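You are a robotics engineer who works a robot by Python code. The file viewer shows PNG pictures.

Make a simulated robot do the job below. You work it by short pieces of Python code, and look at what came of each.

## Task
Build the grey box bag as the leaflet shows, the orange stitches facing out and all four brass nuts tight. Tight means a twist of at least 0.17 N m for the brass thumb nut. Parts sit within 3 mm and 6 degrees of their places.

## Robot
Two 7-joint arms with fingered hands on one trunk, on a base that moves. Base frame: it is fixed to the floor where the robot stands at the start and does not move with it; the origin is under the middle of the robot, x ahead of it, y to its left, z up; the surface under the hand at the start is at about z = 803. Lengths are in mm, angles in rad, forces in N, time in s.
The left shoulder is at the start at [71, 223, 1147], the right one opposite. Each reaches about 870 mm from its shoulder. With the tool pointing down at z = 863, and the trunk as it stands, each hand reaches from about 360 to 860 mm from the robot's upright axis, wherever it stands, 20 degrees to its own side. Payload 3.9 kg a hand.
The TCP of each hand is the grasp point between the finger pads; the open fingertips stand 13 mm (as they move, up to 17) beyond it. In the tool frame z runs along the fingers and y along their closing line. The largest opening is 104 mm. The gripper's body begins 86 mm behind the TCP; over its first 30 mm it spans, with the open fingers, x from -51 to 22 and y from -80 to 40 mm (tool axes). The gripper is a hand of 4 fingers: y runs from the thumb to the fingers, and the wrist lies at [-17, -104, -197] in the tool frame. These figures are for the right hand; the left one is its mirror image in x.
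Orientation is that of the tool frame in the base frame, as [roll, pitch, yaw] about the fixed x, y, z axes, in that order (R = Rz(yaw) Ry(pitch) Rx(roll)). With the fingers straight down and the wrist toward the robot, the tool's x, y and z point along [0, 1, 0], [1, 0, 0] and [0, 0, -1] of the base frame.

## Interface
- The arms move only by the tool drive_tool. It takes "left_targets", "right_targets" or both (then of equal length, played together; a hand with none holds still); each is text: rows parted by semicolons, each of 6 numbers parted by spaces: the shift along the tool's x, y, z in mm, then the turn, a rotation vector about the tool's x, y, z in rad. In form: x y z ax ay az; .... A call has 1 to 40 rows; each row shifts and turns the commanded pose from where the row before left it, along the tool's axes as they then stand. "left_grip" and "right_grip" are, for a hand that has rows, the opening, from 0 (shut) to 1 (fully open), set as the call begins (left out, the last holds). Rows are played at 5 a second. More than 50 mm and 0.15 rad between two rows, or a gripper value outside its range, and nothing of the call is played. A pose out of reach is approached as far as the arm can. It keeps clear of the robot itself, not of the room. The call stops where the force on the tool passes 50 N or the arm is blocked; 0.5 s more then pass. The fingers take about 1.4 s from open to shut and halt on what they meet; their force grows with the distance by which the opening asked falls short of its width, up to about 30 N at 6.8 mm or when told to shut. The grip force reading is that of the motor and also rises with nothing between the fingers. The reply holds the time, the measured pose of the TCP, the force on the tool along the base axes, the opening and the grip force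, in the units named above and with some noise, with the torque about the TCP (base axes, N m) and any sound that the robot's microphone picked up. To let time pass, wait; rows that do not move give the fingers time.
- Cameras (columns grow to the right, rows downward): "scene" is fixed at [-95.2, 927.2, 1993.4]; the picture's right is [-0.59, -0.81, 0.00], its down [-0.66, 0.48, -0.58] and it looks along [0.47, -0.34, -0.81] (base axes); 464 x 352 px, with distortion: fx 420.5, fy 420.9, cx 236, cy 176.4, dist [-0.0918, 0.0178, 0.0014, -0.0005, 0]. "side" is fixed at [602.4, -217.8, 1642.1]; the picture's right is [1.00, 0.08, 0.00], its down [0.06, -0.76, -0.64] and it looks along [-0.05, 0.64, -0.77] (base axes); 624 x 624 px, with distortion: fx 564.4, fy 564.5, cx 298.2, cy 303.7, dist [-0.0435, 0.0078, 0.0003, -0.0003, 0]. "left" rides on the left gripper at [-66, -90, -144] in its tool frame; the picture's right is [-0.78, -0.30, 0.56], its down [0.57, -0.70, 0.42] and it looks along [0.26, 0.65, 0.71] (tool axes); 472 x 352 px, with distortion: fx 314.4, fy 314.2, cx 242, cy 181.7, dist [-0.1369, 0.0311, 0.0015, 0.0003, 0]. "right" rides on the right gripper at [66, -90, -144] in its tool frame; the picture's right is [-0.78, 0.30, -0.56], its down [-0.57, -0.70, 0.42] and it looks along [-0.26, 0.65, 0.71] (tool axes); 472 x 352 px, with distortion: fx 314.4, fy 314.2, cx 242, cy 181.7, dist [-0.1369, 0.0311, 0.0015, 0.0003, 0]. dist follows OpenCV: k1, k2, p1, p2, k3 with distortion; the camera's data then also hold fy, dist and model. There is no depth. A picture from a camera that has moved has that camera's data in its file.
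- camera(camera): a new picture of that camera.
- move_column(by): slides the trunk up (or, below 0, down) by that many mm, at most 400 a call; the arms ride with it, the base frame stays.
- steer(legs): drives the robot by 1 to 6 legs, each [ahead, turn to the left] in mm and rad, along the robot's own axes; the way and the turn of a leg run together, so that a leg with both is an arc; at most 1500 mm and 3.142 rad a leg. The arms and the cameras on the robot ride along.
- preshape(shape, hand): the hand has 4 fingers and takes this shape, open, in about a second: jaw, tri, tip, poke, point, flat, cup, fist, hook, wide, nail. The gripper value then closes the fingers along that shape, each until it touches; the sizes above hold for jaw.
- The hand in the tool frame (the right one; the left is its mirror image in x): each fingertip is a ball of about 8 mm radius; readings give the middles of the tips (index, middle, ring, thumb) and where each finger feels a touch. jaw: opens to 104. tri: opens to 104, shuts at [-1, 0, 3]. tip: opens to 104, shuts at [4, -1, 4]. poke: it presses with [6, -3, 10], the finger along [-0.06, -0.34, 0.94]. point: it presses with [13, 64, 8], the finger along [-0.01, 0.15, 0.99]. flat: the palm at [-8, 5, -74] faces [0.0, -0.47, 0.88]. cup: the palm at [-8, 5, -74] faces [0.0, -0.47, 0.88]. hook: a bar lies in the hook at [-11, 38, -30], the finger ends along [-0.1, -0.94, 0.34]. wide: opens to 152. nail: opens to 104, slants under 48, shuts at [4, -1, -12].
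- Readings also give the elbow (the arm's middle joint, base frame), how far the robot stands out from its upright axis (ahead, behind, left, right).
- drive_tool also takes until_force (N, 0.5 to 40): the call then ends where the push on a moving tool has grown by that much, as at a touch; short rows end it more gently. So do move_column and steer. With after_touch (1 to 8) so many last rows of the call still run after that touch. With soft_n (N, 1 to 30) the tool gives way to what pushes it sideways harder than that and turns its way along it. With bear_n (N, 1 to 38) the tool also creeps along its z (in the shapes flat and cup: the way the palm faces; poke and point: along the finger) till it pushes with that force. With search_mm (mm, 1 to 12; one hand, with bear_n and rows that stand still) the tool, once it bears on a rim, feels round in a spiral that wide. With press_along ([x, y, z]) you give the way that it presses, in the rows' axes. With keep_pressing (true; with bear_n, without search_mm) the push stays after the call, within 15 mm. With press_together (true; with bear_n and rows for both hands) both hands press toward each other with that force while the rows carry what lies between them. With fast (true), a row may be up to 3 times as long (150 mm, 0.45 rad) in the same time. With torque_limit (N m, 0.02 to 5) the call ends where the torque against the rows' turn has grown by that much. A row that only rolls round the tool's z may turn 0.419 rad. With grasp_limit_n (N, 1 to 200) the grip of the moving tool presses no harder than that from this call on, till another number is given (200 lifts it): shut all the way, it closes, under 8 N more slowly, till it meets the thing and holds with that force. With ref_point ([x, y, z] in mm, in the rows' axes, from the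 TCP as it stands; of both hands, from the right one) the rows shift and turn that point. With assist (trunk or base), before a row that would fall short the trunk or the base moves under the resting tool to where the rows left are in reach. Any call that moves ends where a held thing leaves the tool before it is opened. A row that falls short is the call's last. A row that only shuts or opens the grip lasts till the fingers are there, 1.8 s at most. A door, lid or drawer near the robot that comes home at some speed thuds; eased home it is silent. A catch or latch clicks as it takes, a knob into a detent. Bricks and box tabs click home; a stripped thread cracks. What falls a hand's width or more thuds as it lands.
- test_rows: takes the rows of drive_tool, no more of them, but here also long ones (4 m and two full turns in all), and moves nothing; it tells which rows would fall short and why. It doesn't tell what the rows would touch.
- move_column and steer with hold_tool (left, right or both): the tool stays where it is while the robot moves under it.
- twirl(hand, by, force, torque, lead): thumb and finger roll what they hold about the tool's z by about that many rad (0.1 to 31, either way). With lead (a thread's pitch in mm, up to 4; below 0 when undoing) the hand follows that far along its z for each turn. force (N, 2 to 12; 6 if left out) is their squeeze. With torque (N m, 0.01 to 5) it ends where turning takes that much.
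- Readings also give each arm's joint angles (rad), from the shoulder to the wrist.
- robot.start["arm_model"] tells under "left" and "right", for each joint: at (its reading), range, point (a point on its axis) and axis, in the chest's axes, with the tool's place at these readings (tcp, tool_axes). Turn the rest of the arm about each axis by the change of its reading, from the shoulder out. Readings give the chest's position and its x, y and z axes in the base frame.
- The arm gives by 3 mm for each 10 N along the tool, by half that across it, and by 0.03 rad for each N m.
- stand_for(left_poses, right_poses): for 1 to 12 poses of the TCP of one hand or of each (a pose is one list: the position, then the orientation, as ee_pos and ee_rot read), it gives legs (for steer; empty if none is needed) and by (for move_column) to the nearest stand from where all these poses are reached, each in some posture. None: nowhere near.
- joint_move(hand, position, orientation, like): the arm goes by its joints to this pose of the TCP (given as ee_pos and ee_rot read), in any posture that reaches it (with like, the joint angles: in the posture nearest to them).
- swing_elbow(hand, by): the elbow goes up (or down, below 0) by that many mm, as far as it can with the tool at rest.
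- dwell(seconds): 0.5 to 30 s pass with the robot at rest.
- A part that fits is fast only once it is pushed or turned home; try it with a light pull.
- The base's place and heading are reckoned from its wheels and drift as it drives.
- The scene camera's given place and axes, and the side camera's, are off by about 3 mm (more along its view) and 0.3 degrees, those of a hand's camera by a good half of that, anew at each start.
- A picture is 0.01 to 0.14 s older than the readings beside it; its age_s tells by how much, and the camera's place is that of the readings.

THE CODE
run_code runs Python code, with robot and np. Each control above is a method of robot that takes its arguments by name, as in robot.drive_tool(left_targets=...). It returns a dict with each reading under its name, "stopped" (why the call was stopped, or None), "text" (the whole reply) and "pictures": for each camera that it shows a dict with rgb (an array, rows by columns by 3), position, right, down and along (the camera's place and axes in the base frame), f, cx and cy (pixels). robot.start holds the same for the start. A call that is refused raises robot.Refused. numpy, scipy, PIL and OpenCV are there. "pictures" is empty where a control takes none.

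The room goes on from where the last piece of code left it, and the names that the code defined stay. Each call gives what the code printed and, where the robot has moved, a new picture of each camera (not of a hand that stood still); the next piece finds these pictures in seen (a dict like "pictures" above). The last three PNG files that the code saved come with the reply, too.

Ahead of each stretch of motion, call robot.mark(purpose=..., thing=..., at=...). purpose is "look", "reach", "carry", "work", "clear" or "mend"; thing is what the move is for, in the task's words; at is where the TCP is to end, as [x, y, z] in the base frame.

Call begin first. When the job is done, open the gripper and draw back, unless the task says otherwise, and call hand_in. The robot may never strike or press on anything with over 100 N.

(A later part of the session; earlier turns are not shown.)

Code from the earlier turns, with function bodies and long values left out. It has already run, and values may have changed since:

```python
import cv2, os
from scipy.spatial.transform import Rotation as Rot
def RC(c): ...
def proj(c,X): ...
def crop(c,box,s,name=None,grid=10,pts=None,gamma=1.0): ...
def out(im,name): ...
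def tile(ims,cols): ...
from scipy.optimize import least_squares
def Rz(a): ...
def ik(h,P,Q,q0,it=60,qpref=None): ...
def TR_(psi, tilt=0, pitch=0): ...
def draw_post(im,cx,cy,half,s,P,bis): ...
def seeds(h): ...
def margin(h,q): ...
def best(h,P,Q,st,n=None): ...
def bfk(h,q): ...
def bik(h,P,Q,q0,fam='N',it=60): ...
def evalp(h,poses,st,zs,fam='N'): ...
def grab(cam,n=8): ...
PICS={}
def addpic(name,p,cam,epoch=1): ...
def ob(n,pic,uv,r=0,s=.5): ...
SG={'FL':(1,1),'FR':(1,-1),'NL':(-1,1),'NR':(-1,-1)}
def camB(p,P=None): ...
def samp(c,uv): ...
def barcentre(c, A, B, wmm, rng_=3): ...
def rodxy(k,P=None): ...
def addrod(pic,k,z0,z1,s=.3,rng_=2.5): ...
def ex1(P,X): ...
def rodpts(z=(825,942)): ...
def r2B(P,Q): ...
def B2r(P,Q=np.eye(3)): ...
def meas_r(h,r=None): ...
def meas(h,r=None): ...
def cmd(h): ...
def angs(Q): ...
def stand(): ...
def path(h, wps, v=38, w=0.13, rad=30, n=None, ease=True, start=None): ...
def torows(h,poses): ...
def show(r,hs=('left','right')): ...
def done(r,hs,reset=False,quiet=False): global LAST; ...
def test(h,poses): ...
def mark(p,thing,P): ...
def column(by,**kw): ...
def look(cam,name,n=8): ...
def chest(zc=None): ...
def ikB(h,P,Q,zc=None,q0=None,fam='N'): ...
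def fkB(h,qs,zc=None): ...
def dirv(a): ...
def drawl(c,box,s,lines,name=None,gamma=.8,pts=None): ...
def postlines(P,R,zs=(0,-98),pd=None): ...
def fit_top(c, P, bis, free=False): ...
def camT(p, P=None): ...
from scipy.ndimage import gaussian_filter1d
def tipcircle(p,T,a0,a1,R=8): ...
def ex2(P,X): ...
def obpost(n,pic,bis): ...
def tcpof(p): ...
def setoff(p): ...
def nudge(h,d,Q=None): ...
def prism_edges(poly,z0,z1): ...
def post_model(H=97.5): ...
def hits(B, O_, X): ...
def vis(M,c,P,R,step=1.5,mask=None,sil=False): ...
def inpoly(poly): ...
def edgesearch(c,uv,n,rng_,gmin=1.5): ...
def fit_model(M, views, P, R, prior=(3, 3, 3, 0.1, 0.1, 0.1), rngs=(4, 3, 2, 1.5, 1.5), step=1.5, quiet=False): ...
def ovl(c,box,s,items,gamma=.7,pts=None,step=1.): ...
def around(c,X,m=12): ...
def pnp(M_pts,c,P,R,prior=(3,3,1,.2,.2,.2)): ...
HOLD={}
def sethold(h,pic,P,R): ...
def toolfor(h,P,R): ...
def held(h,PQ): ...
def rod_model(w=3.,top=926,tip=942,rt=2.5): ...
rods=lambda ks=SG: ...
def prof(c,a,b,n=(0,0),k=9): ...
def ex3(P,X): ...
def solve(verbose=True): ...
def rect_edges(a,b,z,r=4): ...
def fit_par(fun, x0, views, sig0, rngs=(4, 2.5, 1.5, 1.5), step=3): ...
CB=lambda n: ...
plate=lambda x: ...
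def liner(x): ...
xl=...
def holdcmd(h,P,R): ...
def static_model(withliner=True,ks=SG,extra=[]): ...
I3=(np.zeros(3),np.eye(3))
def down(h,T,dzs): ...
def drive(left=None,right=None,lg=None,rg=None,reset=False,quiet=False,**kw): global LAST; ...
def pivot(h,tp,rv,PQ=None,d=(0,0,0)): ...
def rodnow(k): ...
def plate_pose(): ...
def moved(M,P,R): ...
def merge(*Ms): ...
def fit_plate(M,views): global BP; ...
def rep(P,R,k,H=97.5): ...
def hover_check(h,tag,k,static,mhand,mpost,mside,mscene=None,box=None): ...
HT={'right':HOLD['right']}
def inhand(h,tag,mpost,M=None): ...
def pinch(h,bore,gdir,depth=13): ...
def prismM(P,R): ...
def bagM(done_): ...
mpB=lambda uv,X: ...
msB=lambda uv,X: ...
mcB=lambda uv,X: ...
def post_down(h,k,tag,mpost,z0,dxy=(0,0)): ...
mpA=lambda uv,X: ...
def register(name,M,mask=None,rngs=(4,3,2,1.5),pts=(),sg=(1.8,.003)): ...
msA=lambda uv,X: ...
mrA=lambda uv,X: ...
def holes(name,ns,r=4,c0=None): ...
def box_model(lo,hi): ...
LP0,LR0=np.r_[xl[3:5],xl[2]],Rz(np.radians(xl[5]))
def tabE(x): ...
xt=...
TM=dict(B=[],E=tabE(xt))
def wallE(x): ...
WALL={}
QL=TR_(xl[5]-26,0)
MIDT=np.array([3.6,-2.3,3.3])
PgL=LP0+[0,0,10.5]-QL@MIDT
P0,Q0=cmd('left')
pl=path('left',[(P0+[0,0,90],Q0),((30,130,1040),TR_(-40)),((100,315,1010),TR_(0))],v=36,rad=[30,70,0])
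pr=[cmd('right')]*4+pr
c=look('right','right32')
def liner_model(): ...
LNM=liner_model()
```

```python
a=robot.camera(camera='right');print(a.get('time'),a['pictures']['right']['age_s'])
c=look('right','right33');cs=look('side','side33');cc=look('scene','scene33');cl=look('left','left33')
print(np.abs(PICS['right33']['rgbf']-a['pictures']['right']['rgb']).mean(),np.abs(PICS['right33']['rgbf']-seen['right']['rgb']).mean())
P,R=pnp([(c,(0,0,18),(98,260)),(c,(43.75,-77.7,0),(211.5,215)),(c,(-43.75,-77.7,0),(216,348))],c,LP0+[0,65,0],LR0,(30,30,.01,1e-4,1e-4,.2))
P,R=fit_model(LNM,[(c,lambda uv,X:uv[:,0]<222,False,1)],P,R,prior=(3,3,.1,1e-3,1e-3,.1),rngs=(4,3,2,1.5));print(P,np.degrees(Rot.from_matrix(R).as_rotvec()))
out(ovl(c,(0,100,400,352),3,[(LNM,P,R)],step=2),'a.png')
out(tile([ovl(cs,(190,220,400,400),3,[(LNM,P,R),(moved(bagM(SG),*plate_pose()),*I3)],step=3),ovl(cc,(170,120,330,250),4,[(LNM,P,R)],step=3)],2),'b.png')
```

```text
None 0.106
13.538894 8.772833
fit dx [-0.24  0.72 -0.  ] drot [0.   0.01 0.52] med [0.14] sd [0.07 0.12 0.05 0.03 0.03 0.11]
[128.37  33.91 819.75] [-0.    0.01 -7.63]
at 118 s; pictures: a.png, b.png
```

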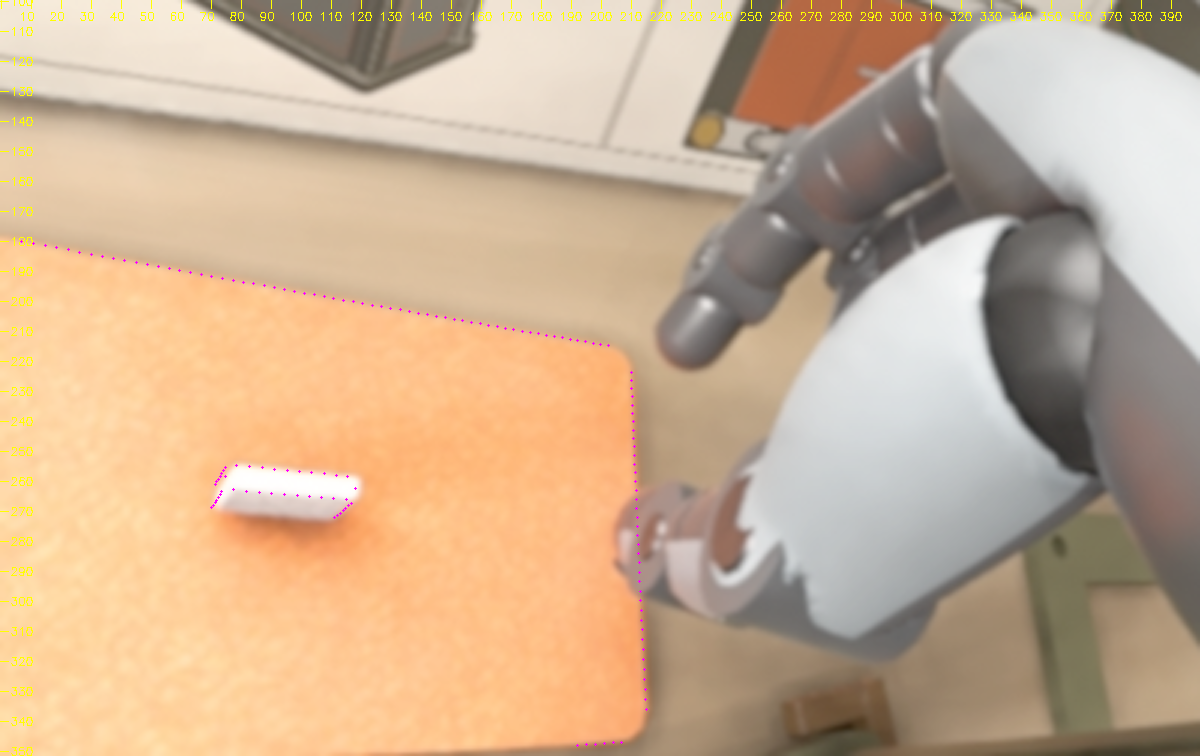

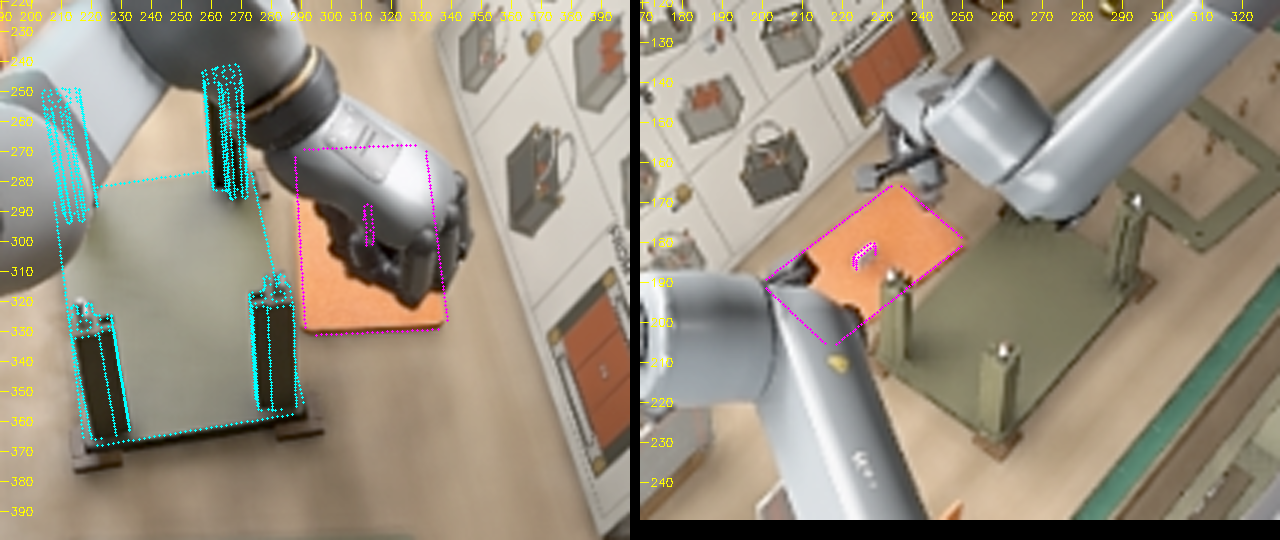

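```python
def cammodel(c,lo=(-20,-14,-22),hi=(20,14,2)): return (box_model(lo,hi),c['position'],RC(c).T)
ims=[]
for s_,h_ in(('side0','right0'),('side0','left0'),('side29','right29'),('side33','right33'),('side33','left33'),('side29','left29')):
    cs_=CB(s_);ch=CB(h_);u,v=proj(cs_,ch['position']).astype(int);ims.append(ovl(cs_,(max(u-35,0),max(v-35,0),u+35,v+35),6,[cammodel(ch)],gamma=.6,pts=[ch['position']],step=2))
out(tile(ims,3),'a.png')
c=look('right','right34',3);print(fit_model(LNM,[(c,lambda uv,X:uv[:,0]<222,False,1)],P,R,prior=(3,3,.1,1e-3,1e-3,.1),rngs=(4,3,2,1.5))[0])
cs=CB('side33');cc=CB('scene33')
LP1,LR1=fit_model(LNM,[(cs,lambda uv,X:(uv[:,1]>322)|((uv[:,0]<295)&(uv[:,1]>300)),False,1),(cc,lambda uv,X:(uv[:,0]>214)&(uv[:,1]<190),False,1)],P+[0,2,0],R,prior=(3,3,.1,1e-3,1e-3,.02),rngs=(2,1.5));print(LP1,np.degrees(Rot.from_matrix(LR1).as_rotvec()))
```

```text
fit dx [-0.    0.05 -0.  ] drot [-0.    0.01 -0.01] med [0.14] sd [0.07 0.12 0.05 0.03 0.03 0.12]
[128.37  33.96 819.75]
fit dx [-1.87  0.25  2.94] drot [-0.    0.    0.04] med [0.08, 0.21] sd [0.36 0.36 0.49 0.03 0.03 0.36]
[126.5   36.16 822.69] [-0.    0.01 -7.58]
at 118 s; pictures: a.png
```

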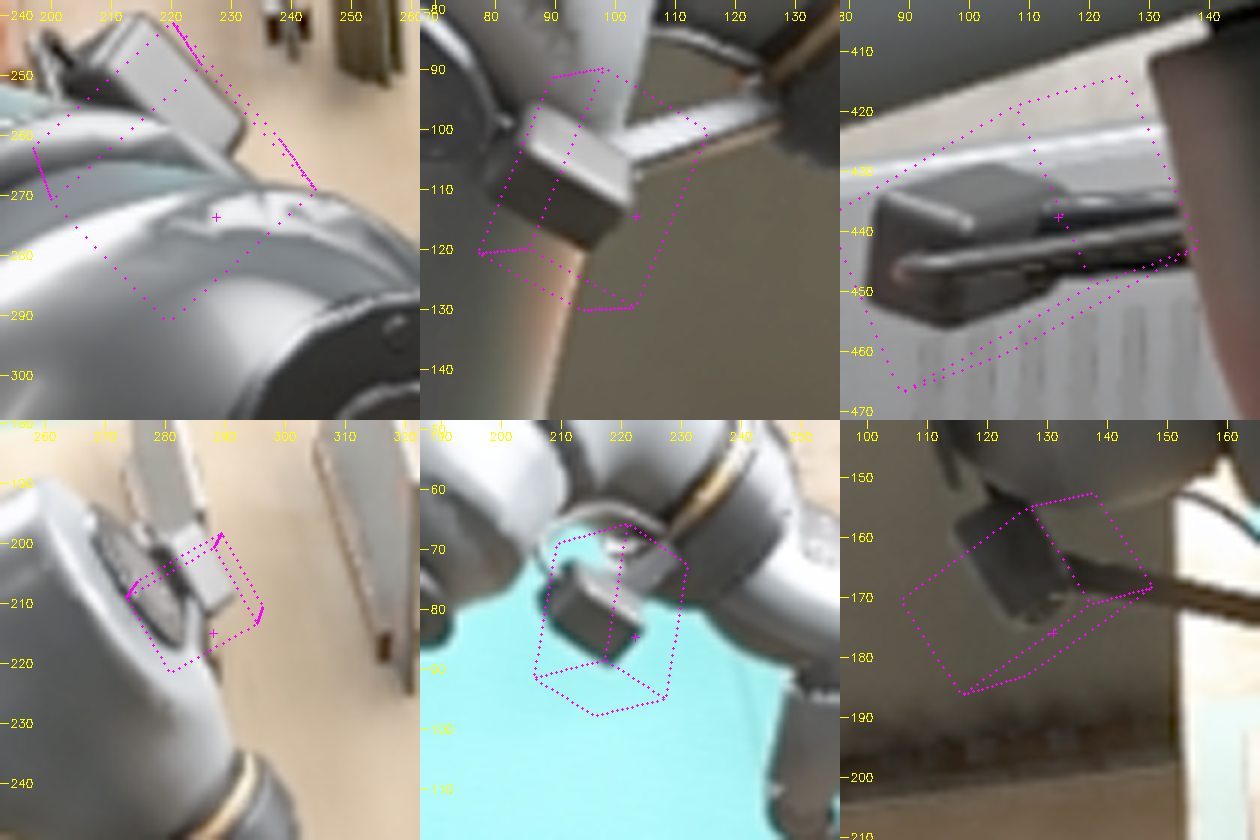

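```python
rob=lambda r,s=.6:np.sign(r)*s*np.sqrt(np.log1p((r/s)**2))
def edgesearch(c,uv,n,rng_,gmin=1.5,pol=None):
    s=np.arange(-rng_-2,rng_+2.01,.2);pr=samp(c,uv[:,None]+s[None,:,None]*n[:,None])
    G=gaussian_filter1d(pr,3,axis=1,order=1)*5;g=np.linalg.norm(G,axis=2)
    if pol is not None: g=np.where(pol[:,None]*G.sum(2)>=0,g,0)
    pk=np.zeros_like(g,bool);pk[:,1:-1]=(g[:,1:-1]>=g[:,:-2])&(g[:,1:-1]>g[:,2:]);pk&=np.abs(s)<=rng_
    sc_=np.where(pk,np.sqrt(g)*np.exp(-.5*(s/(rng_*.7))**2),0);i=sc_.argmax(1).clip(1,len(s)-2);k=np.arange(len(uv))
    a,b,d=g[k,i-1],g[k,i],g[k,i+1];off=s[i]+.2*np.clip(.5*(a-d)/np.minimum(a-2*b+d,-1e-6),-1,1)
    return off,np.where((sc_.max(1)>0)&(b>gmin),np.minimum(1,b/6),0)
def fit_model(M,views,P,R,prior=(3,3,3,.1,.1,.1),rngs=(4,3,2,1.5,1.5),step=1.5,quiet=False,pts=()):
    P0,R0=np.array(P,float),R;x=np.zeros(6);pose=lambda x:(P0+x[:3],Rot.from_rotvec(x[3:]).as_matrix()@R0)
    for rg in rngs:
        P,R=pose(x);D=[]
        for c,mask,sil,wt in views:
            X,T=vis(M,c,P,R,step,mask,sil)
            if not len(X):continue
            uv=proj(c,X@R.T+P);t=proj(c,(X+.3*T)@R.T+P)-uv;ln=np.linalg.norm(t,axis=1);t/=ln[:,None];n=np.c_[-t[:,1],t[:,0]]
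            off,w=edgesearch(c,uv,n,rg);D.append((c,X,uv+off[:,None]*n,n,w*wt))
        def res(x):
            P,R=pose(x);return np.concatenate([rob(((proj(c,X@R.T+P)-q)*n).sum(1))*w for c,X,q,n,w in D]+[(proj(c,R@np.array(X,float)+P)-uv)*w for c,X,uv,w in pts]+[x/np.array(prior)])
        s=least_squares(res,x,x_scale=[1,1,1,.02,.02,.02]);x=s.x
    if not quiet:
        P,R=pose(x);print('fit dx',x[:3],'drot',np.degrees(x[3:]),'med',[round(float(np.median(np.abs(((proj(c,X@R.T+P)-q)*n).sum(1))[w>0])),2) for c,X,q,n,w in D],'sd',np.sqrt(np.diag(np.linalg.inv(s.jac.T@s.jac)))*[1,1,1,57,57,57])
    return pose(x)
LP1,LR1=fit_model(LNM,[(cs,lambda uv,X:(uv[:,1]>322)|((uv[:,0]<295)&(uv[:,1]>300)),False,1),(cc,lambda uv,X:(uv[:,0]>214)&(uv[:,1]<190),False,1)],P+[0,2,0],R,prior=(3,3,.1,1e-3,1e-3,.02),rngs=(2,1.5));print(LP1)
QL=TR_(-7.6+25,2);MIDTL=np.array([-3.6,-.5,3.3]);PgL=LP1+[0,0,10.8]-QL@MIDTL;print(PgL)
mark('reach','orange floor',PgL)
P0,Q0=cmd('right')
pr=path('right',[(P0+[5,-5,150],Q0),((60,-210,1035),TR_(20)),((-55,-330,1035),TR_(65))],v=36,rad=[45,70,0])
pl=path('left',[(PgL+[0,20,175],QL),(PgL+[0,0,110],QL),(PgL+[0,0,30],QL)],v=32,rad=[50,20,0])
pl=[cmd('left')]*9+pl;print(len(pl),len(pr))
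print(robot.test_rows(left_targets=torows('left',pl),right_targets=torows('right',pr+[pr[-1]]*(len(pl)-len(pr))))['text'])
drive(left=pl,right=pr,lg=.24)
c=look('left','left35',4);setoff(PICS['left35'])
out(ovl(c,(100,100,472,352),3,[(LNM,LP1,LR1),(moved(bagM(SG),*plate_pose()),*I3)],step=2),'a.png')
```

```text
fit dx [-0.95  1.94  0.06] drot [-0.02  0.   -0.22] med [0.18, 0.41] sd [0.36 0.32 0.1  0.06 0.06 0.44]
[127.42  37.85 819.81]
[126.85  41.32 834.04]
24 20
every row is in reach
left fingertips at the last pose, as now bent (base frame): [[584.0, 497.0, 859.0], [551.0, 498.0, 910.0], [538.0, 512.0, 918.0], [540.0, 478.0, 860.0]]
right fingertips at the last pose, as now bent (base frame): [[476.0, 109.0, 1030.0], [492.0, 83.0, 1079.0], [510.0, 76.0, 1088.0], [478.0, 67.0, 1031.0]]
L t 123.4 P [128.1  42.4 864.5] ang [17.41  1.95  0.26] dP [1.2 1.  0.5] dR [-0.13  0.24  0.01] F [0.2 0.9 0.4] M [-0.03  0.01  0.  ] w 26.3 g 0.1 
   q [0.415, 0.374, -1.005, 1.4, -0.105, -1.218, 1.45] elb [-217.  257. 1129.] tips [[-8.3, 19.0, 3.5], [11.0, -3.3, -46.1], [30.6, -7.0, -54.3], [0.6, -22.0, 3.6]]
R t 123.4 P [ -55.4 -326.2 1033.1] ang [64.9  -0.17 -0.03] dP [-0.4  3.8 -1.9] dR [-0.04 -0.17 -0.1 ] F [-0.2 -0.4 -0.1] M [-0.01 -0.02 -0.01] w 24.1 g 0.1 
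   q [1.447, 1.854, -2.023, 2.33, 2.014, -0.415, -0.916] elb [-325. -535. 1462.] tips [[9.0, 20.1, 3.6], [-11.0, -2.5, -45.2], [-30.7, -6.9, -53.3], [-0.3, -20.7, 3.1]]
   >> left joints allow a turn about the tool's z of: [1.396, -1.396]
   >> right joints allow a turn about the tool's z of: [0.0, -3.316]
left tcp [126.99  41.17 864.1 ] [17.43  1.99  0.05] off [ 0.14 -0.15  0.06] ee [1.25 1.04 0.46]
at 123 s; pictures: scene, right, left, side, a.png
```

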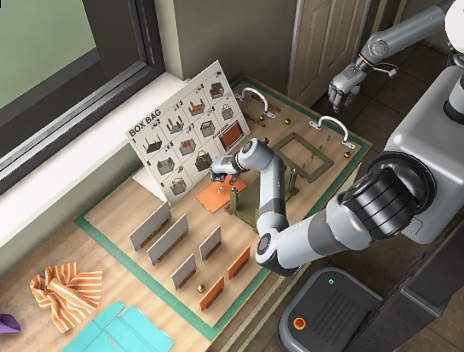

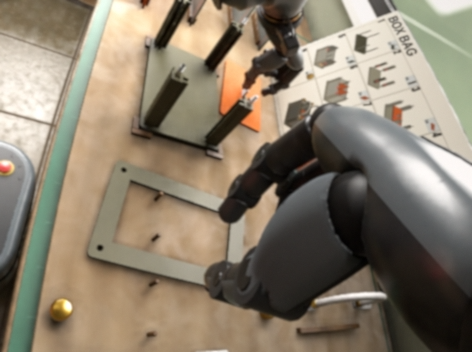

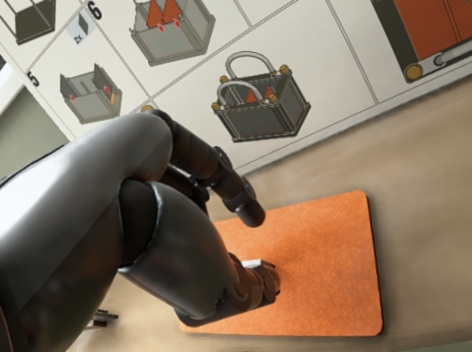

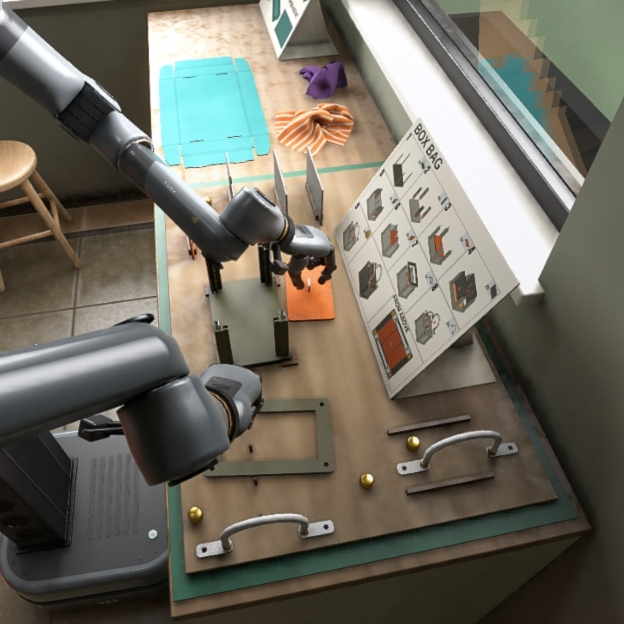

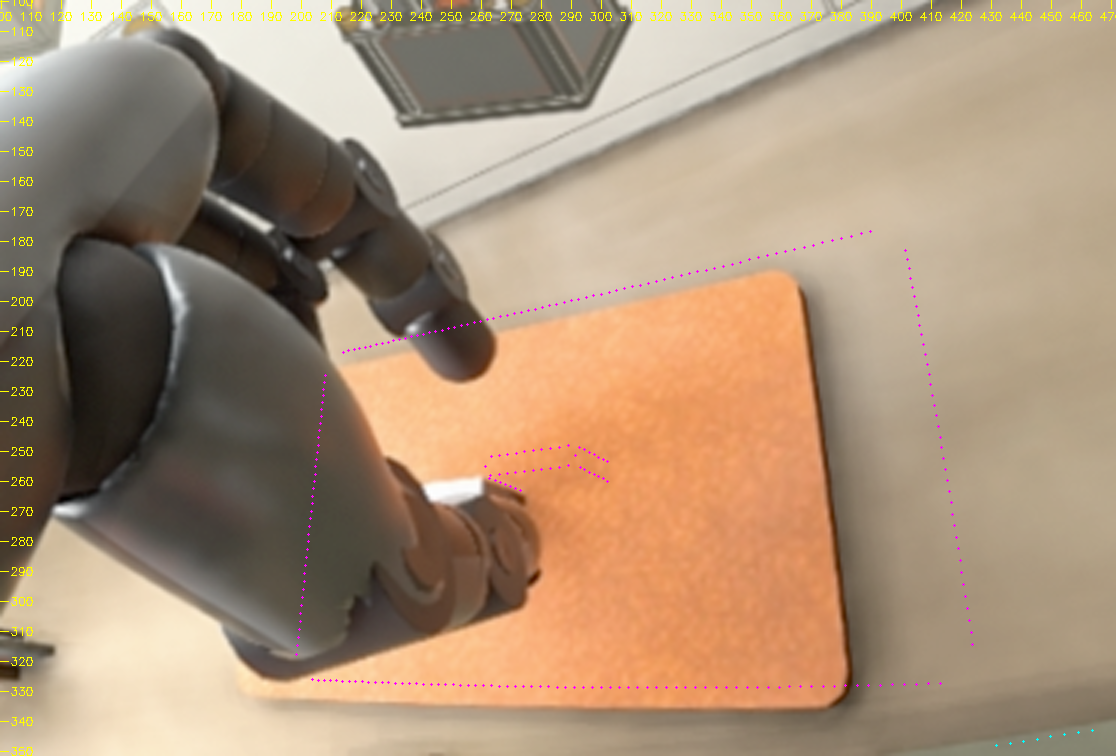

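```python
c=look('left','left36');cs=look('side','side36');cr=look('right','right36')
print('still?',np.abs(cv2.GaussianBlur(PICS['left36']['rgbf'],(0,0),2)-cv2.GaussianBlur(PICS['left35']['rgbf'],(0,0),2)).max())
LP2,LR2=fit_model(LNM,[(cs,lambda uv,X:(uv[:,1]>292),False,1)],LP1+[-1,20,0],LR1,prior=(5,5,.05,1e-3,1e-3,.05),rngs=(4,3,2,1.5));print(LP2,np.degrees(Rot.from_matrix(LR2).as_rotvec()))
thumbL4=inpoly([(284,290),(280,268),(262,258),(244,262),(228,248),(210,215),(240,228),(268,228),(268,200),(215,140),(160,100),(0,130),(0,352),(170,320),(200,332),(280,308)])
P,R=fit_model(LNM,[(c,lambda uv,X:~thumbL4(uv),False,1)],LP2,LR2,prior=(5,5,.05,1e-3,1e-3,.05),rngs=(5,3,2,1.5));print(P,np.degrees(Rot.from_matrix(R).as_rotvec()))
yw=np.degrees(Rot.from_matrix(R).as_rotvec()[2])
QL=Rot.from_rotvec(np.radians(12)*dirv(yw)).as_matrix()@TR_(yw+25,0);print(angs(QL),QL[:,2])
Pt,Qt=tcpof(PICS['left36']);PgL=P+[0,0,11.3]-QL@MIDTL+(cmd('left')[0]-Pt);print(PgL)
drive(left=path('left',[(PgL+[0,0,26],QL)],v=15,w=.08))
c=look('left','left37');cs=look('side','side37')
P,R=fit_model(LNM,[(c,lambda uv,X:~thumbL4(uv),False,1)],P,R,prior=(5,5,.05,1e-3,1e-3,.05),rngs=(5,3,2,1.5));print(P,np.degrees(Rot.from_matrix(R).as_rotvec()))
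out(ovl(c,(160,150,440,352),4,[(LNM,P,R)],step=2),'a.png')
out(tile([ovl(cs,(230,200,350,330),5,[(LNM,LP2,LR2)],step=3),crop(look('right','right37'),(190,0,320,140),5,gamma=.7)],2),'b.png')
```

```text
still? 6.1694336
fit dx [-0.31  3.33  0.  ] drot [-0.    0.    0.44] med [0.06] sd [0.45 0.34 0.05 0.06 0.06 0.53]
[126.11  61.18 819.82] [-0.02  0.01 -7.41]
fit dx [ 0.23 -0.85 -0.01] drot [0.01 0.01 0.01] med [0.15] sd [0.06 0.09 0.05 0.06 0.06 0.08]
[126.35  60.33 819.8 ] [-0.01  0.01 -7.39]
[17.13 10.9  -5.04] [ 0.03  0.21 -0.98]
[125.5   63.31 834.99]
L t 124.9 P [126.4  62.4 859.8] ang [17.08 10.76 -5.32] dP [ 0.9 -1.  -1.2] dR [-0.05 -0.31 -0.06] F [-0.2 -0.   0. ] M [-0.02  0.01 -0.01] w 26.3 g 0.0 
   q [0.433, 0.358, -1.065, 1.339, -0.218, -1.306, 1.463] elb [-217.  249. 1130.] tips [[-8.3, 19.0, 3.5], [11.0, -3.3, -46.1], [30.6, -7.0, -54.3], [0.6, -22.0, 3.6]]
   >> left joints allow a turn about the tool's z of: [2.618, -1.222]
fit dx [ 0.64  0.   -0.03] drot [ 0.02  0.03 -0.12] med [0.27] sd [0.06 0.07 0.05 0.06 0.06 0.08]
[126.99  60.33 819.77] [ 0.01  0.04 -7.51]
at 125 s; pictures: scene, left, side, a.png, b.png
```

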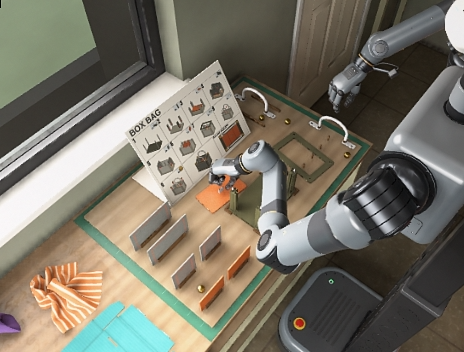

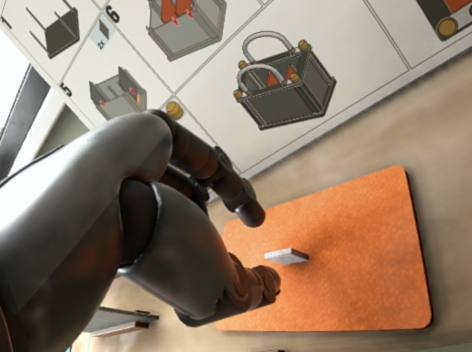

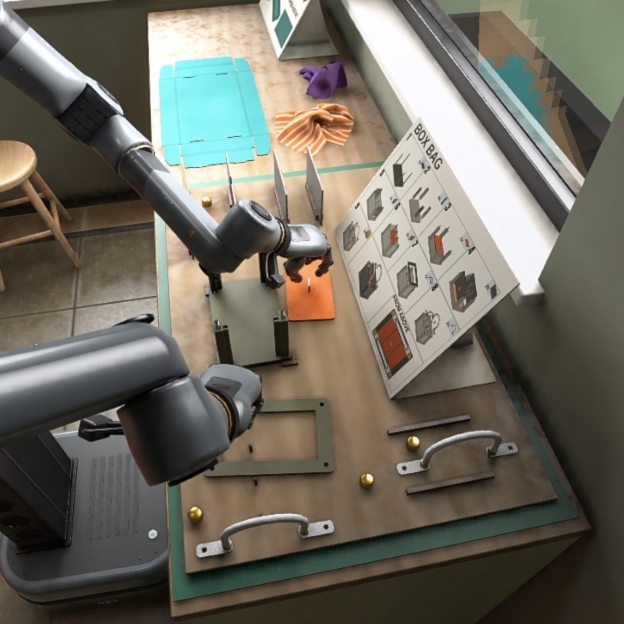

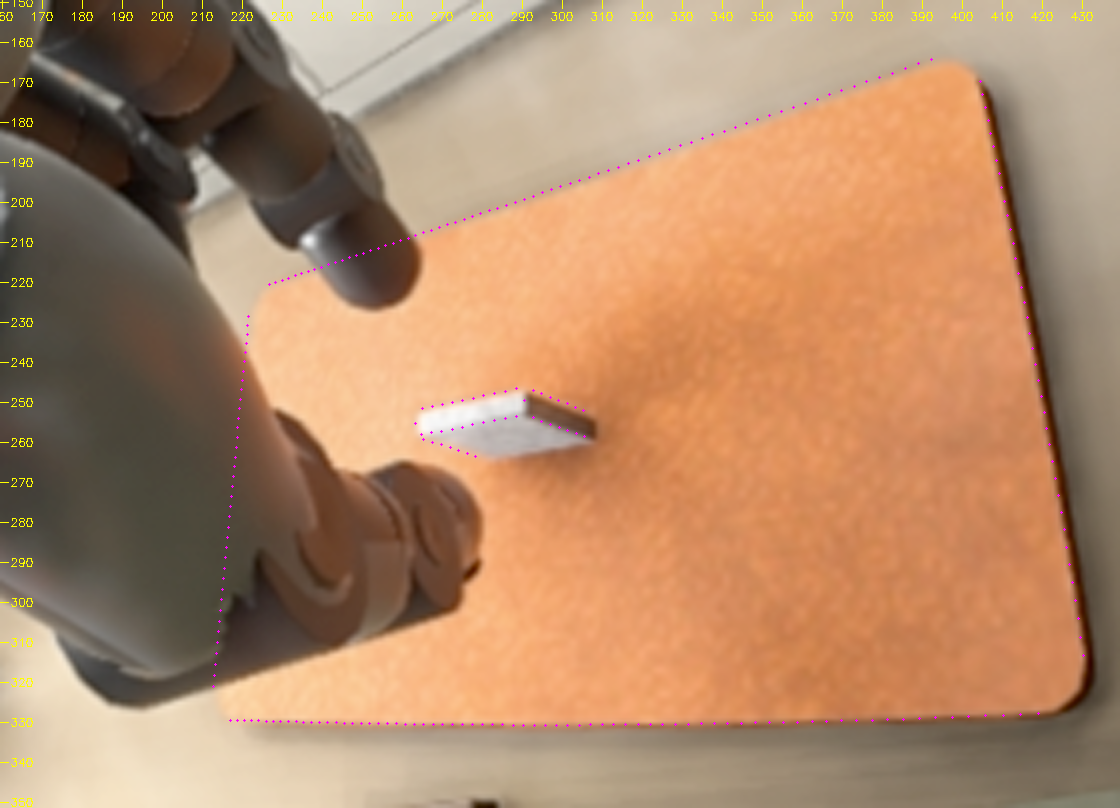

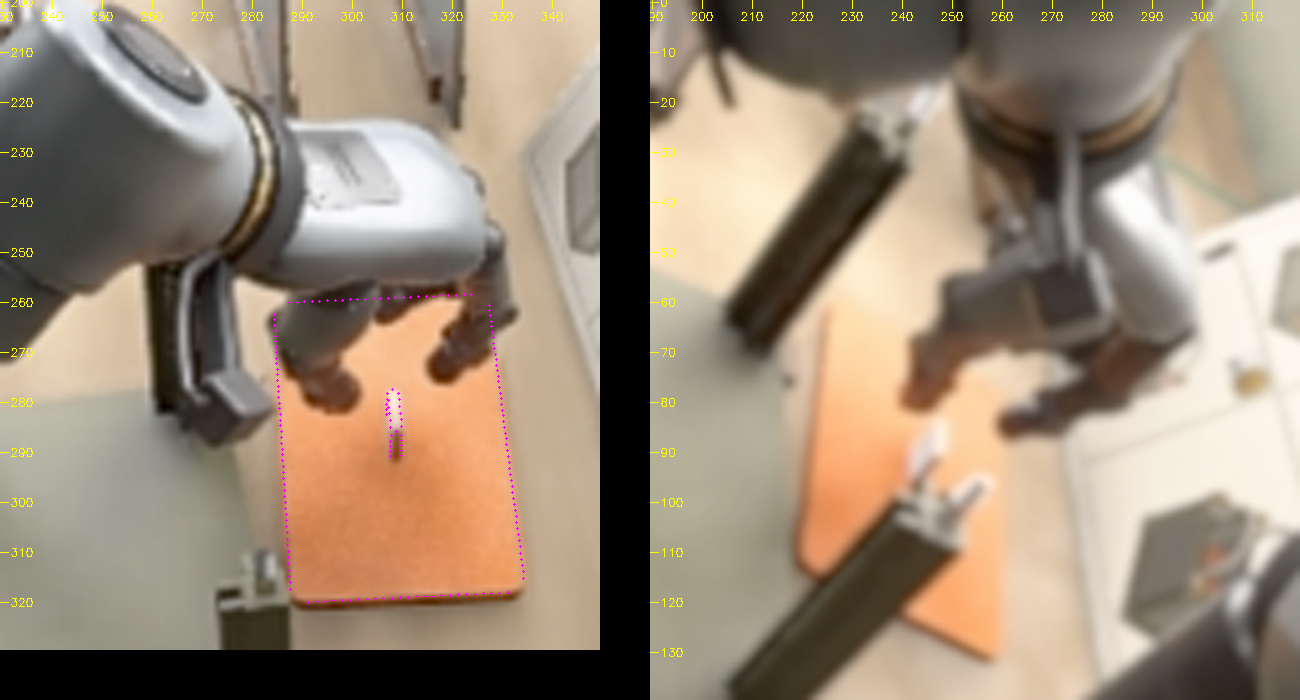

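```python
Pt,Qt=tcpof(PICS['left37']);d=P+[0,0,11.3]-Qt@MIDTL-Pt;print(d)
Pg=cmd('left')[0]+d;Q=cmd('left')[1]
r=drive(left=[(Pg+[0,0,z],Q) for z in(21,16,11,6,2,0)],until_force=2.5)
if not r['stopped']:
    drive(left=[cmd('left')],lg=0,grasp_limit_n=10)
c=look('left','left38');cs=look('side','side38')
thumbL5=inpoly([(276,275),(270,255),(262,240),(270,235),(268,200),(215,140),(160,100),(0,130),(0,352),(170,320),(200,325),(275,300)])
P,R=fit_model(LNM,[(c,lambda uv,X:~thumbL5(uv),False,1)],P,R,prior=(5,5,1,.05,.05,.2),rngs=(8,5,3,2,1.5));print(P,np.degrees(Rot.from_matrix(R).as_rotvec()))
sethold('left','left38',P,R)
out(ovl(c,(140,120,472,352),4,[(LNM,P,R)],step=2),'a.png')
```

```text
[ -0.9    0.42 -25.24]
L t 126.6 P [124.1  62.8 835.9] ang [17.1  10.76 -5.21] dP [-0.5 -1.   0.1] dR [-0.09 -0.21 -0.04] F [-1.2 -0.4 -0.7] M [-0.01 -0.02  0.  ] w 26.3 g 0.1 
   q [0.431, 0.328, -1.084, 1.248, -0.237, -1.246, 1.499] elb [-219.  239. 1128.] tips [[-8.3, 19.0, 3.5], [11.0, -3.3, -46.1], [30.6, -7.0, -54.3], [0.6, -22.0, 3.6]]
   >> left joints allow a turn about the tool's z of: [1.571, -1.047]
L t 128.3 P [124.3  62.9 835.5] ang [17.22 10.76 -5.21] dP [-0.3 -0.8 -0.3] dR [-0.09 -0.21  0.08] F [-0.5  1.  -0.1] M [-0.03 -0.03  0.03] w 2.4 g 9.9 
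   q [0.433, 0.328, -1.084, 1.244, -0.237, -1.244, 1.501] elb [-220.  238. 1127.] tips [[-7.1, 7.8, 3.1], [10.5, -3.0, -47.4], [30.4, -7.1, -55.5], [0.1, -6.0, 2.3]]
   >> left_mean force: [0.05, 0.12, 0.32]
   >> left_touch: [[-5.0, 1.8, 3.4], -, -, [-1.9, -0.7, 3.0]]
   >> right_mean force: [0.13, -0.1, 0.24]
   >> left joints allow a turn about the tool's z of: [1.571, -1.047]
fit dx [-1.53 -0.03 -1.22] drot [ 0.38  0.47 -0.45] med [0.09] sd [0.1  0.17 0.48 0.37 0.43 0.08]
[125.46  60.3  818.55] [ 0.35  0.53 -7.96]
hold [-5.37 -2.63 16.23] [168.37  -0.59 115.89]
at 128 s; pictures: scene, left, side, a.png
```

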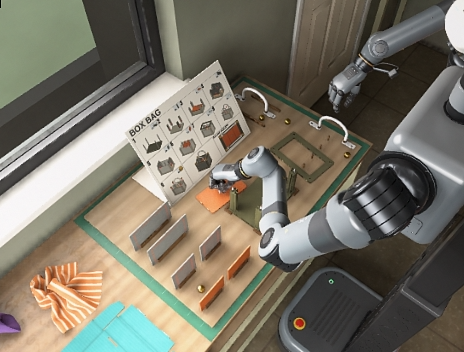

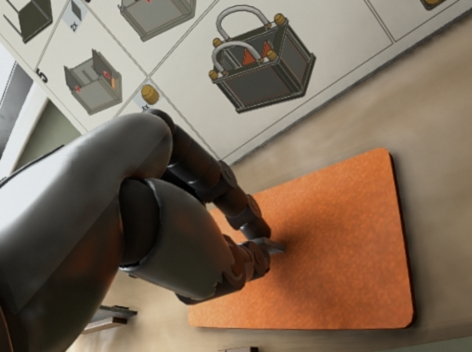

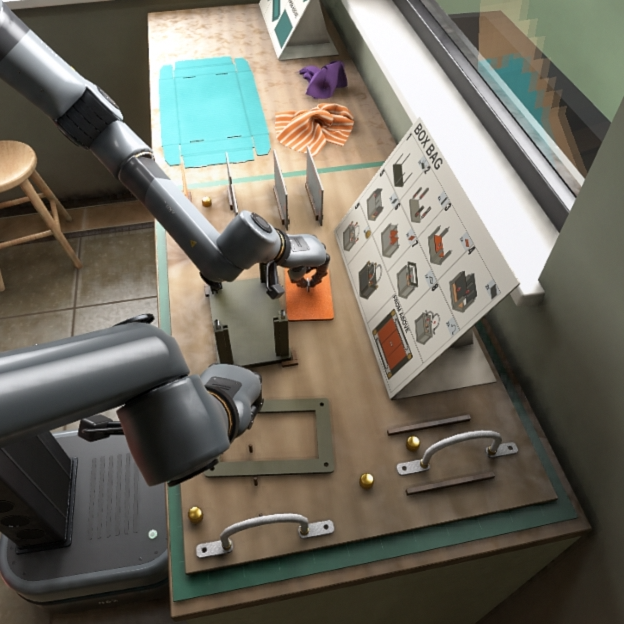

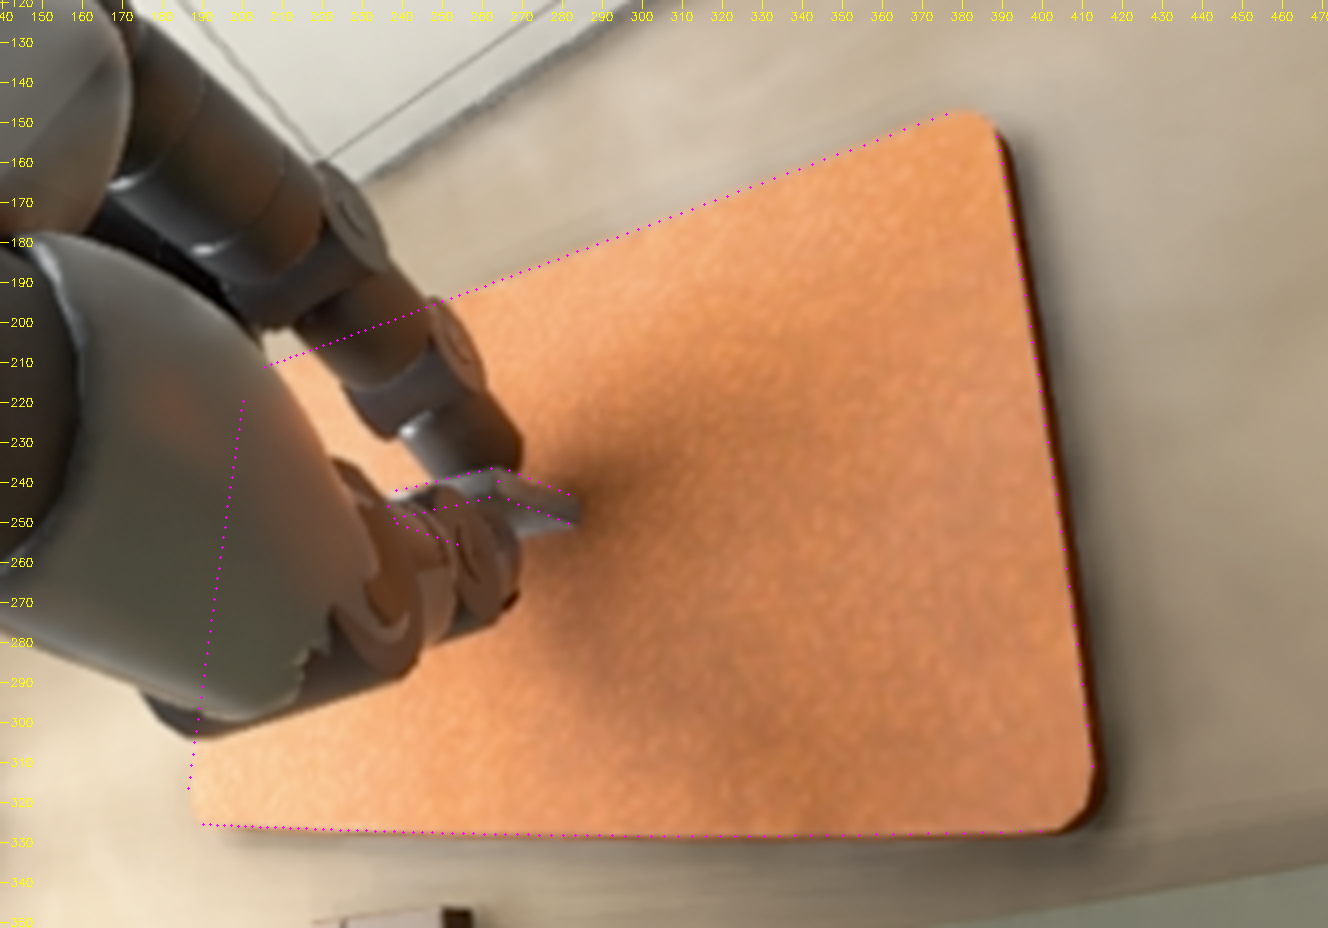

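```python
HT['left']=HOLD['left']
Pb,Rb=plate_pose()
T1=toolfor('left',Pb+[0,0,940],Rb);print(T1[0],angs(T1[1]))
P0,Q0=cmd('left')
mark('carry','orange floor',toolfor('left',Pb+[0,0,831],Rb)[0])
ps=path('left',[(P0+[3,0,165],Q0),(T1[0]+[0,0,45],T1[1]),T1],v=30,rad=[28,22,0]);test('left',ps)
drive(left=ps)
c=look('left','left39');cs=look('side','side39');cr=look('right','right39')
BM=bagM(SG);STAT=moved(BM,*plate_pose())
P,R=held('left',tcpof(PICS['left39']))
out(ovl(c,(140,120,472,352),4,[(LNM,P,R),(STAT,*I3)],step=2),'a.png')
out(tile([ovl(cs,(185,215,305,385),5,[(LNM,P,R),(STAT,*I3)],step=3),ovl(cr,(125,0,265,170),5,[(LNM,P,R),(STAT,*I3)],step=3)],2),'b.png')
```

```text
[ -1.42   3.83 957.1 ] [25.55 10.24 -5.57]
every row is in reach
left fingertips at the last pose, as now bent (base frame): [[456.0, 422.0, 953.0], [439.0, 418.0, 1005.0], [423.0, 428.0, 1016.0], [441.0, 418.0, 954.0]]
L t 131.5 P [ -0.3   3.5 957.2] ang [25.74 10.2  -5.9 ] dP [ 1.1 -0.4  0.1] dR [ 0.1  -0.31  0.19] F [-0.3  0.3  0.4] M [-0.01 -0.02 -0.01] w 1.5 g 9.9 
   q [0.302, 0.311, -1.155, 1.805, -0.347, -1.857, 1.546] elb [-256.  240. 1111.] tips [[-7.1, 7.8, 3.1], [11.0, -2.4, -57.5], [30.6, -4.1, -63.5], [0.1, -6.3, 1.1]]
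   >> left_touch: [[-5.1, 2.6, 3.9], -, -, [-2.5, -1.0, 2.7]]
   >> left joints allow a turn about the tool's z of: [5.236, -0.524]
at 132 s; pictures: scene, left, side, a.png, b.png
```

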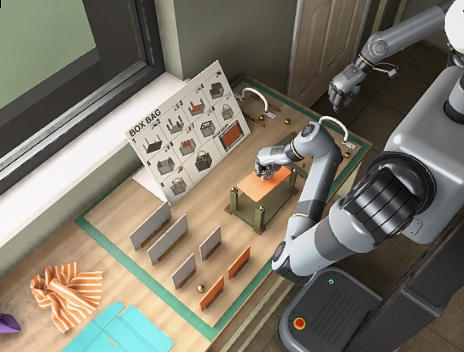

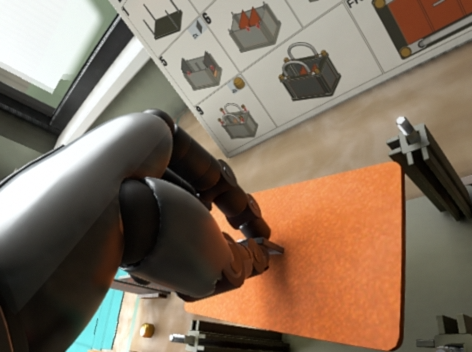

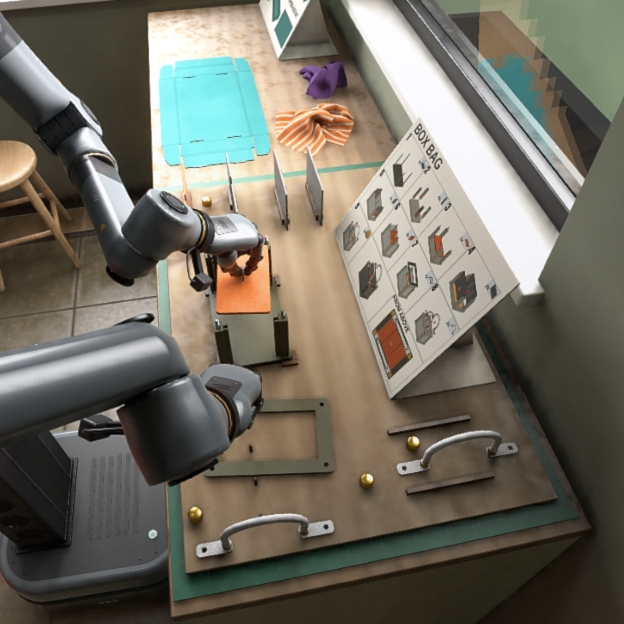

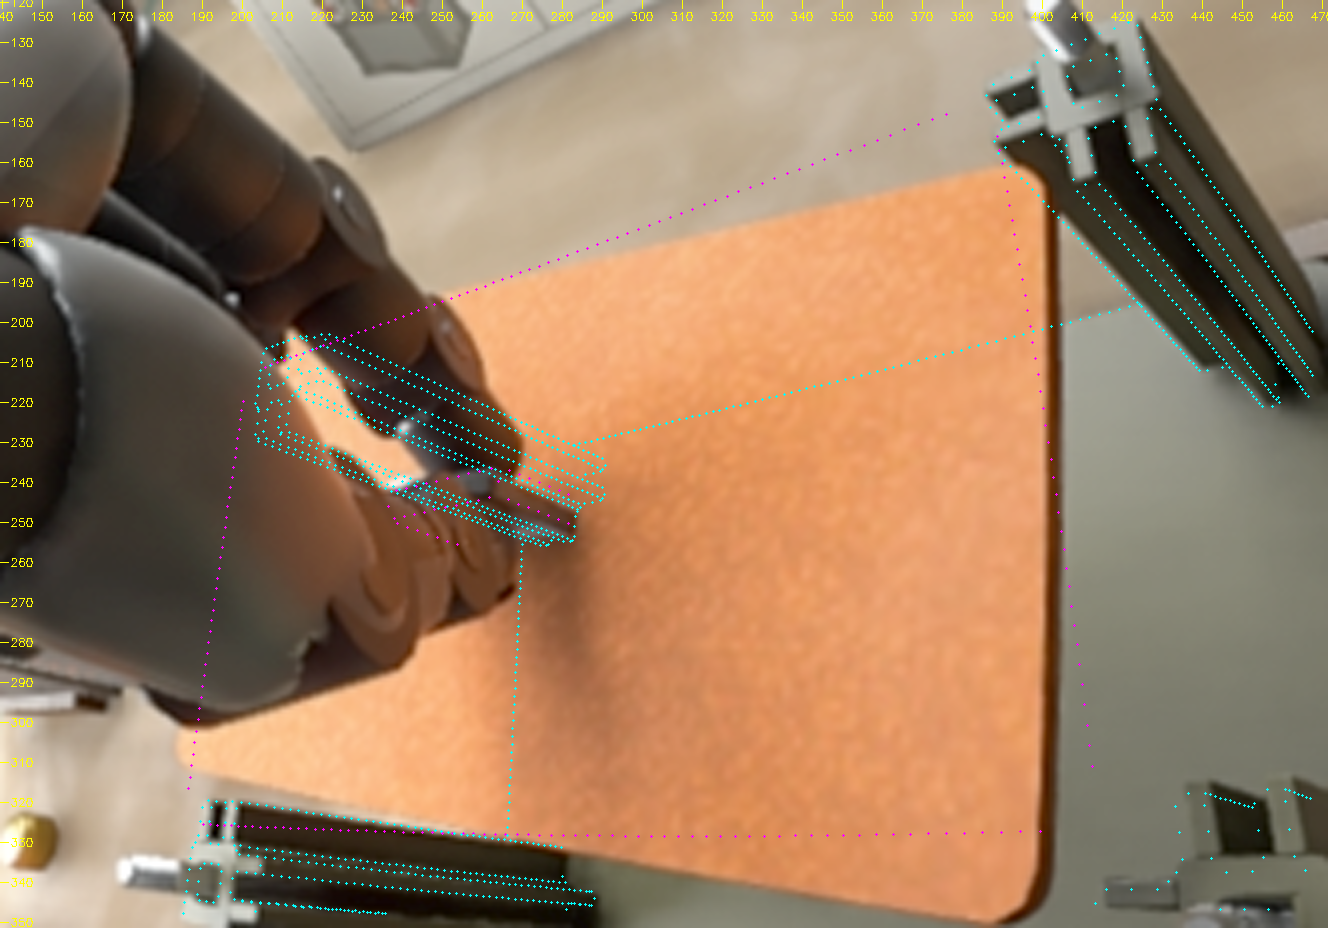

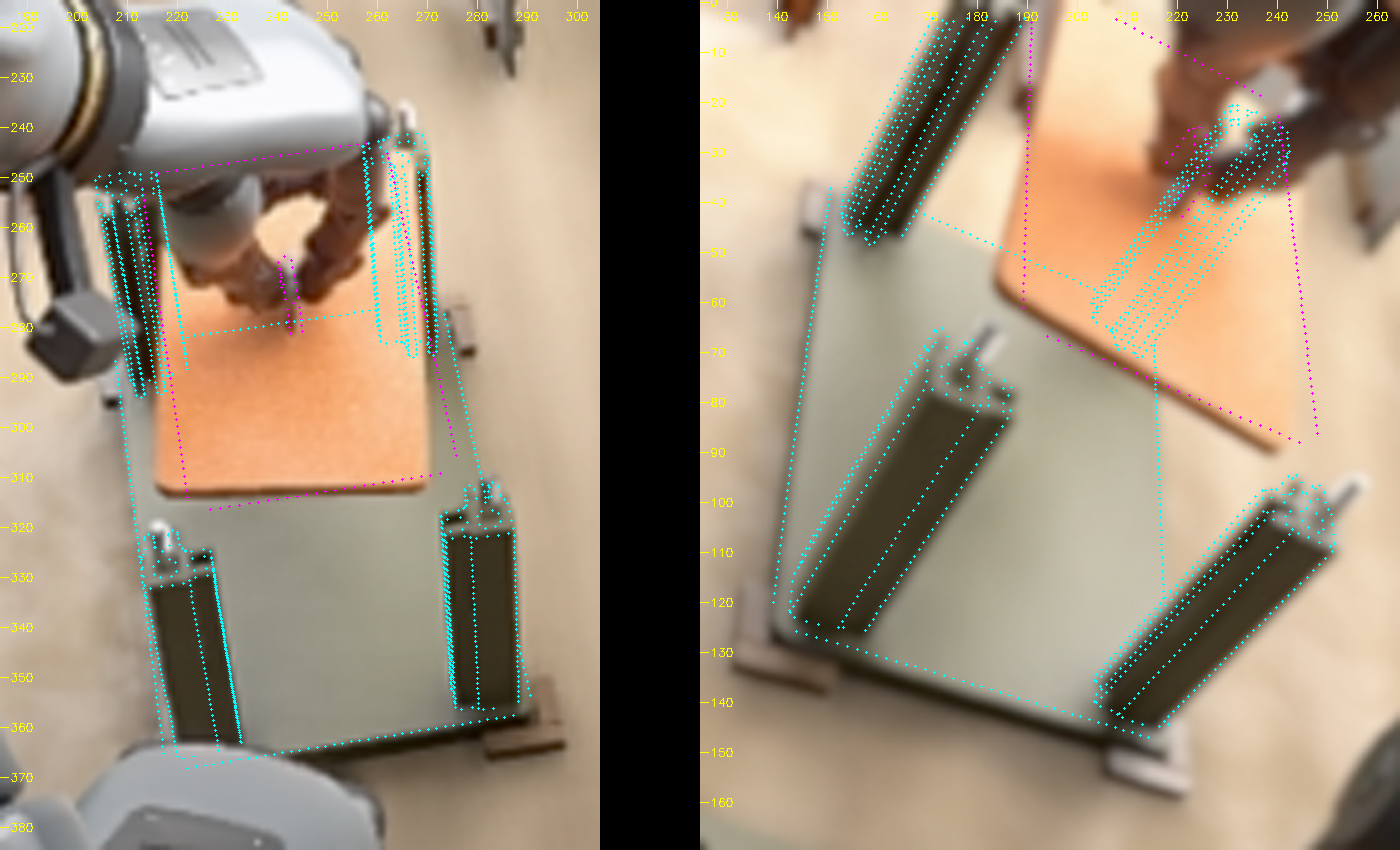

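```python
def fitliner(tag,P,R,init=None,rngs=(4,3,2,1.5)):
    cs=CB('side'+tag);cr=CB('right'+tag)
    def hid(c,P,R):
        return lambda uv,X:~hits(np.array([((-44,-78,-4),(44,78,0))]),(c['position']-P)@R,(X-P)@R)
    c=CB('left'+tag)
    if init:P,R=pnp(init(c,cs),c,P,R,(4,4,4,.2,.2,.3))
    c=register('left'+tag,STAT,lambda uv,X:hid(c,P,R)(uv,X)&~thumbL5(uv)&(uv[:,1]<345),rngs=(4,3,2))
    cr=register('right'+tag,STAT,lambda uv,X:hid(cr,P,R)(uv,X)&(uv[:,0]<262)&~((uv[:,0]>212)&(uv[:,1]<45)),rngs=(3,2,1.5))
    P,R=fit_model(LNM,[(c,lambda uv,X:~thumbL5(uv),False,1),(cs,lambda uv,X:(X[:,1]<-10)&(X[:,2]<1),False,1.5),(cr,lambda uv,X:(X[:,1]<-10)&(X[:,2]<1),False,1)],P,R,prior=(3,3,3,.1,.1,.1),rngs=rngs)
    print('liner off',P-plate_pose()[0],'rot',np.degrees(Rot.from_matrix(R@plate_pose()[1].T).as_rotvec()))
    out(tile([ovl(c,(160,110,472,352),2,[(LNM,P,R),(STAT,*I3)],step=2),ovl(cs,(195,235,300,370),4,[(LNM,P,R),(STAT,*I3)],step=3)],2),'a.png')
    return P,R
P,R=fitliner('39',P,R,lambda c,cs:[(c,(43.75,-77.7,0),(401,158)),(c,(-43.75,-77.7,0),(398.5,353)),(c,(-43.75,77.7,0),(182,310)),(cs,(-43.75,-77.7,0),(215.7,312.7)),(cs,(43.75,-77.7,0),(270.5,312))])
```

```text
reg left39 [-2.08  0.64 -0.15 -0.04 -0.13 -0.44] n 487 med 0.44 []
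reg right39 [-0.96  2.09 -0.4   0.05  0.34 -0.22] n 930 med 0.47 []
fit dx [-0.63  0.64 -0.85] drot [-1.04  0.2  -0.1 ] med [0.22, 0.52, 0.34] sd [0.08 0.14 0.39 0.37 0.27 0.1 ]
liner off [  0.26  -0.75 939.85] rot [-1.72  2.98 -7.19]
at 132 s; pictures: a.png
```

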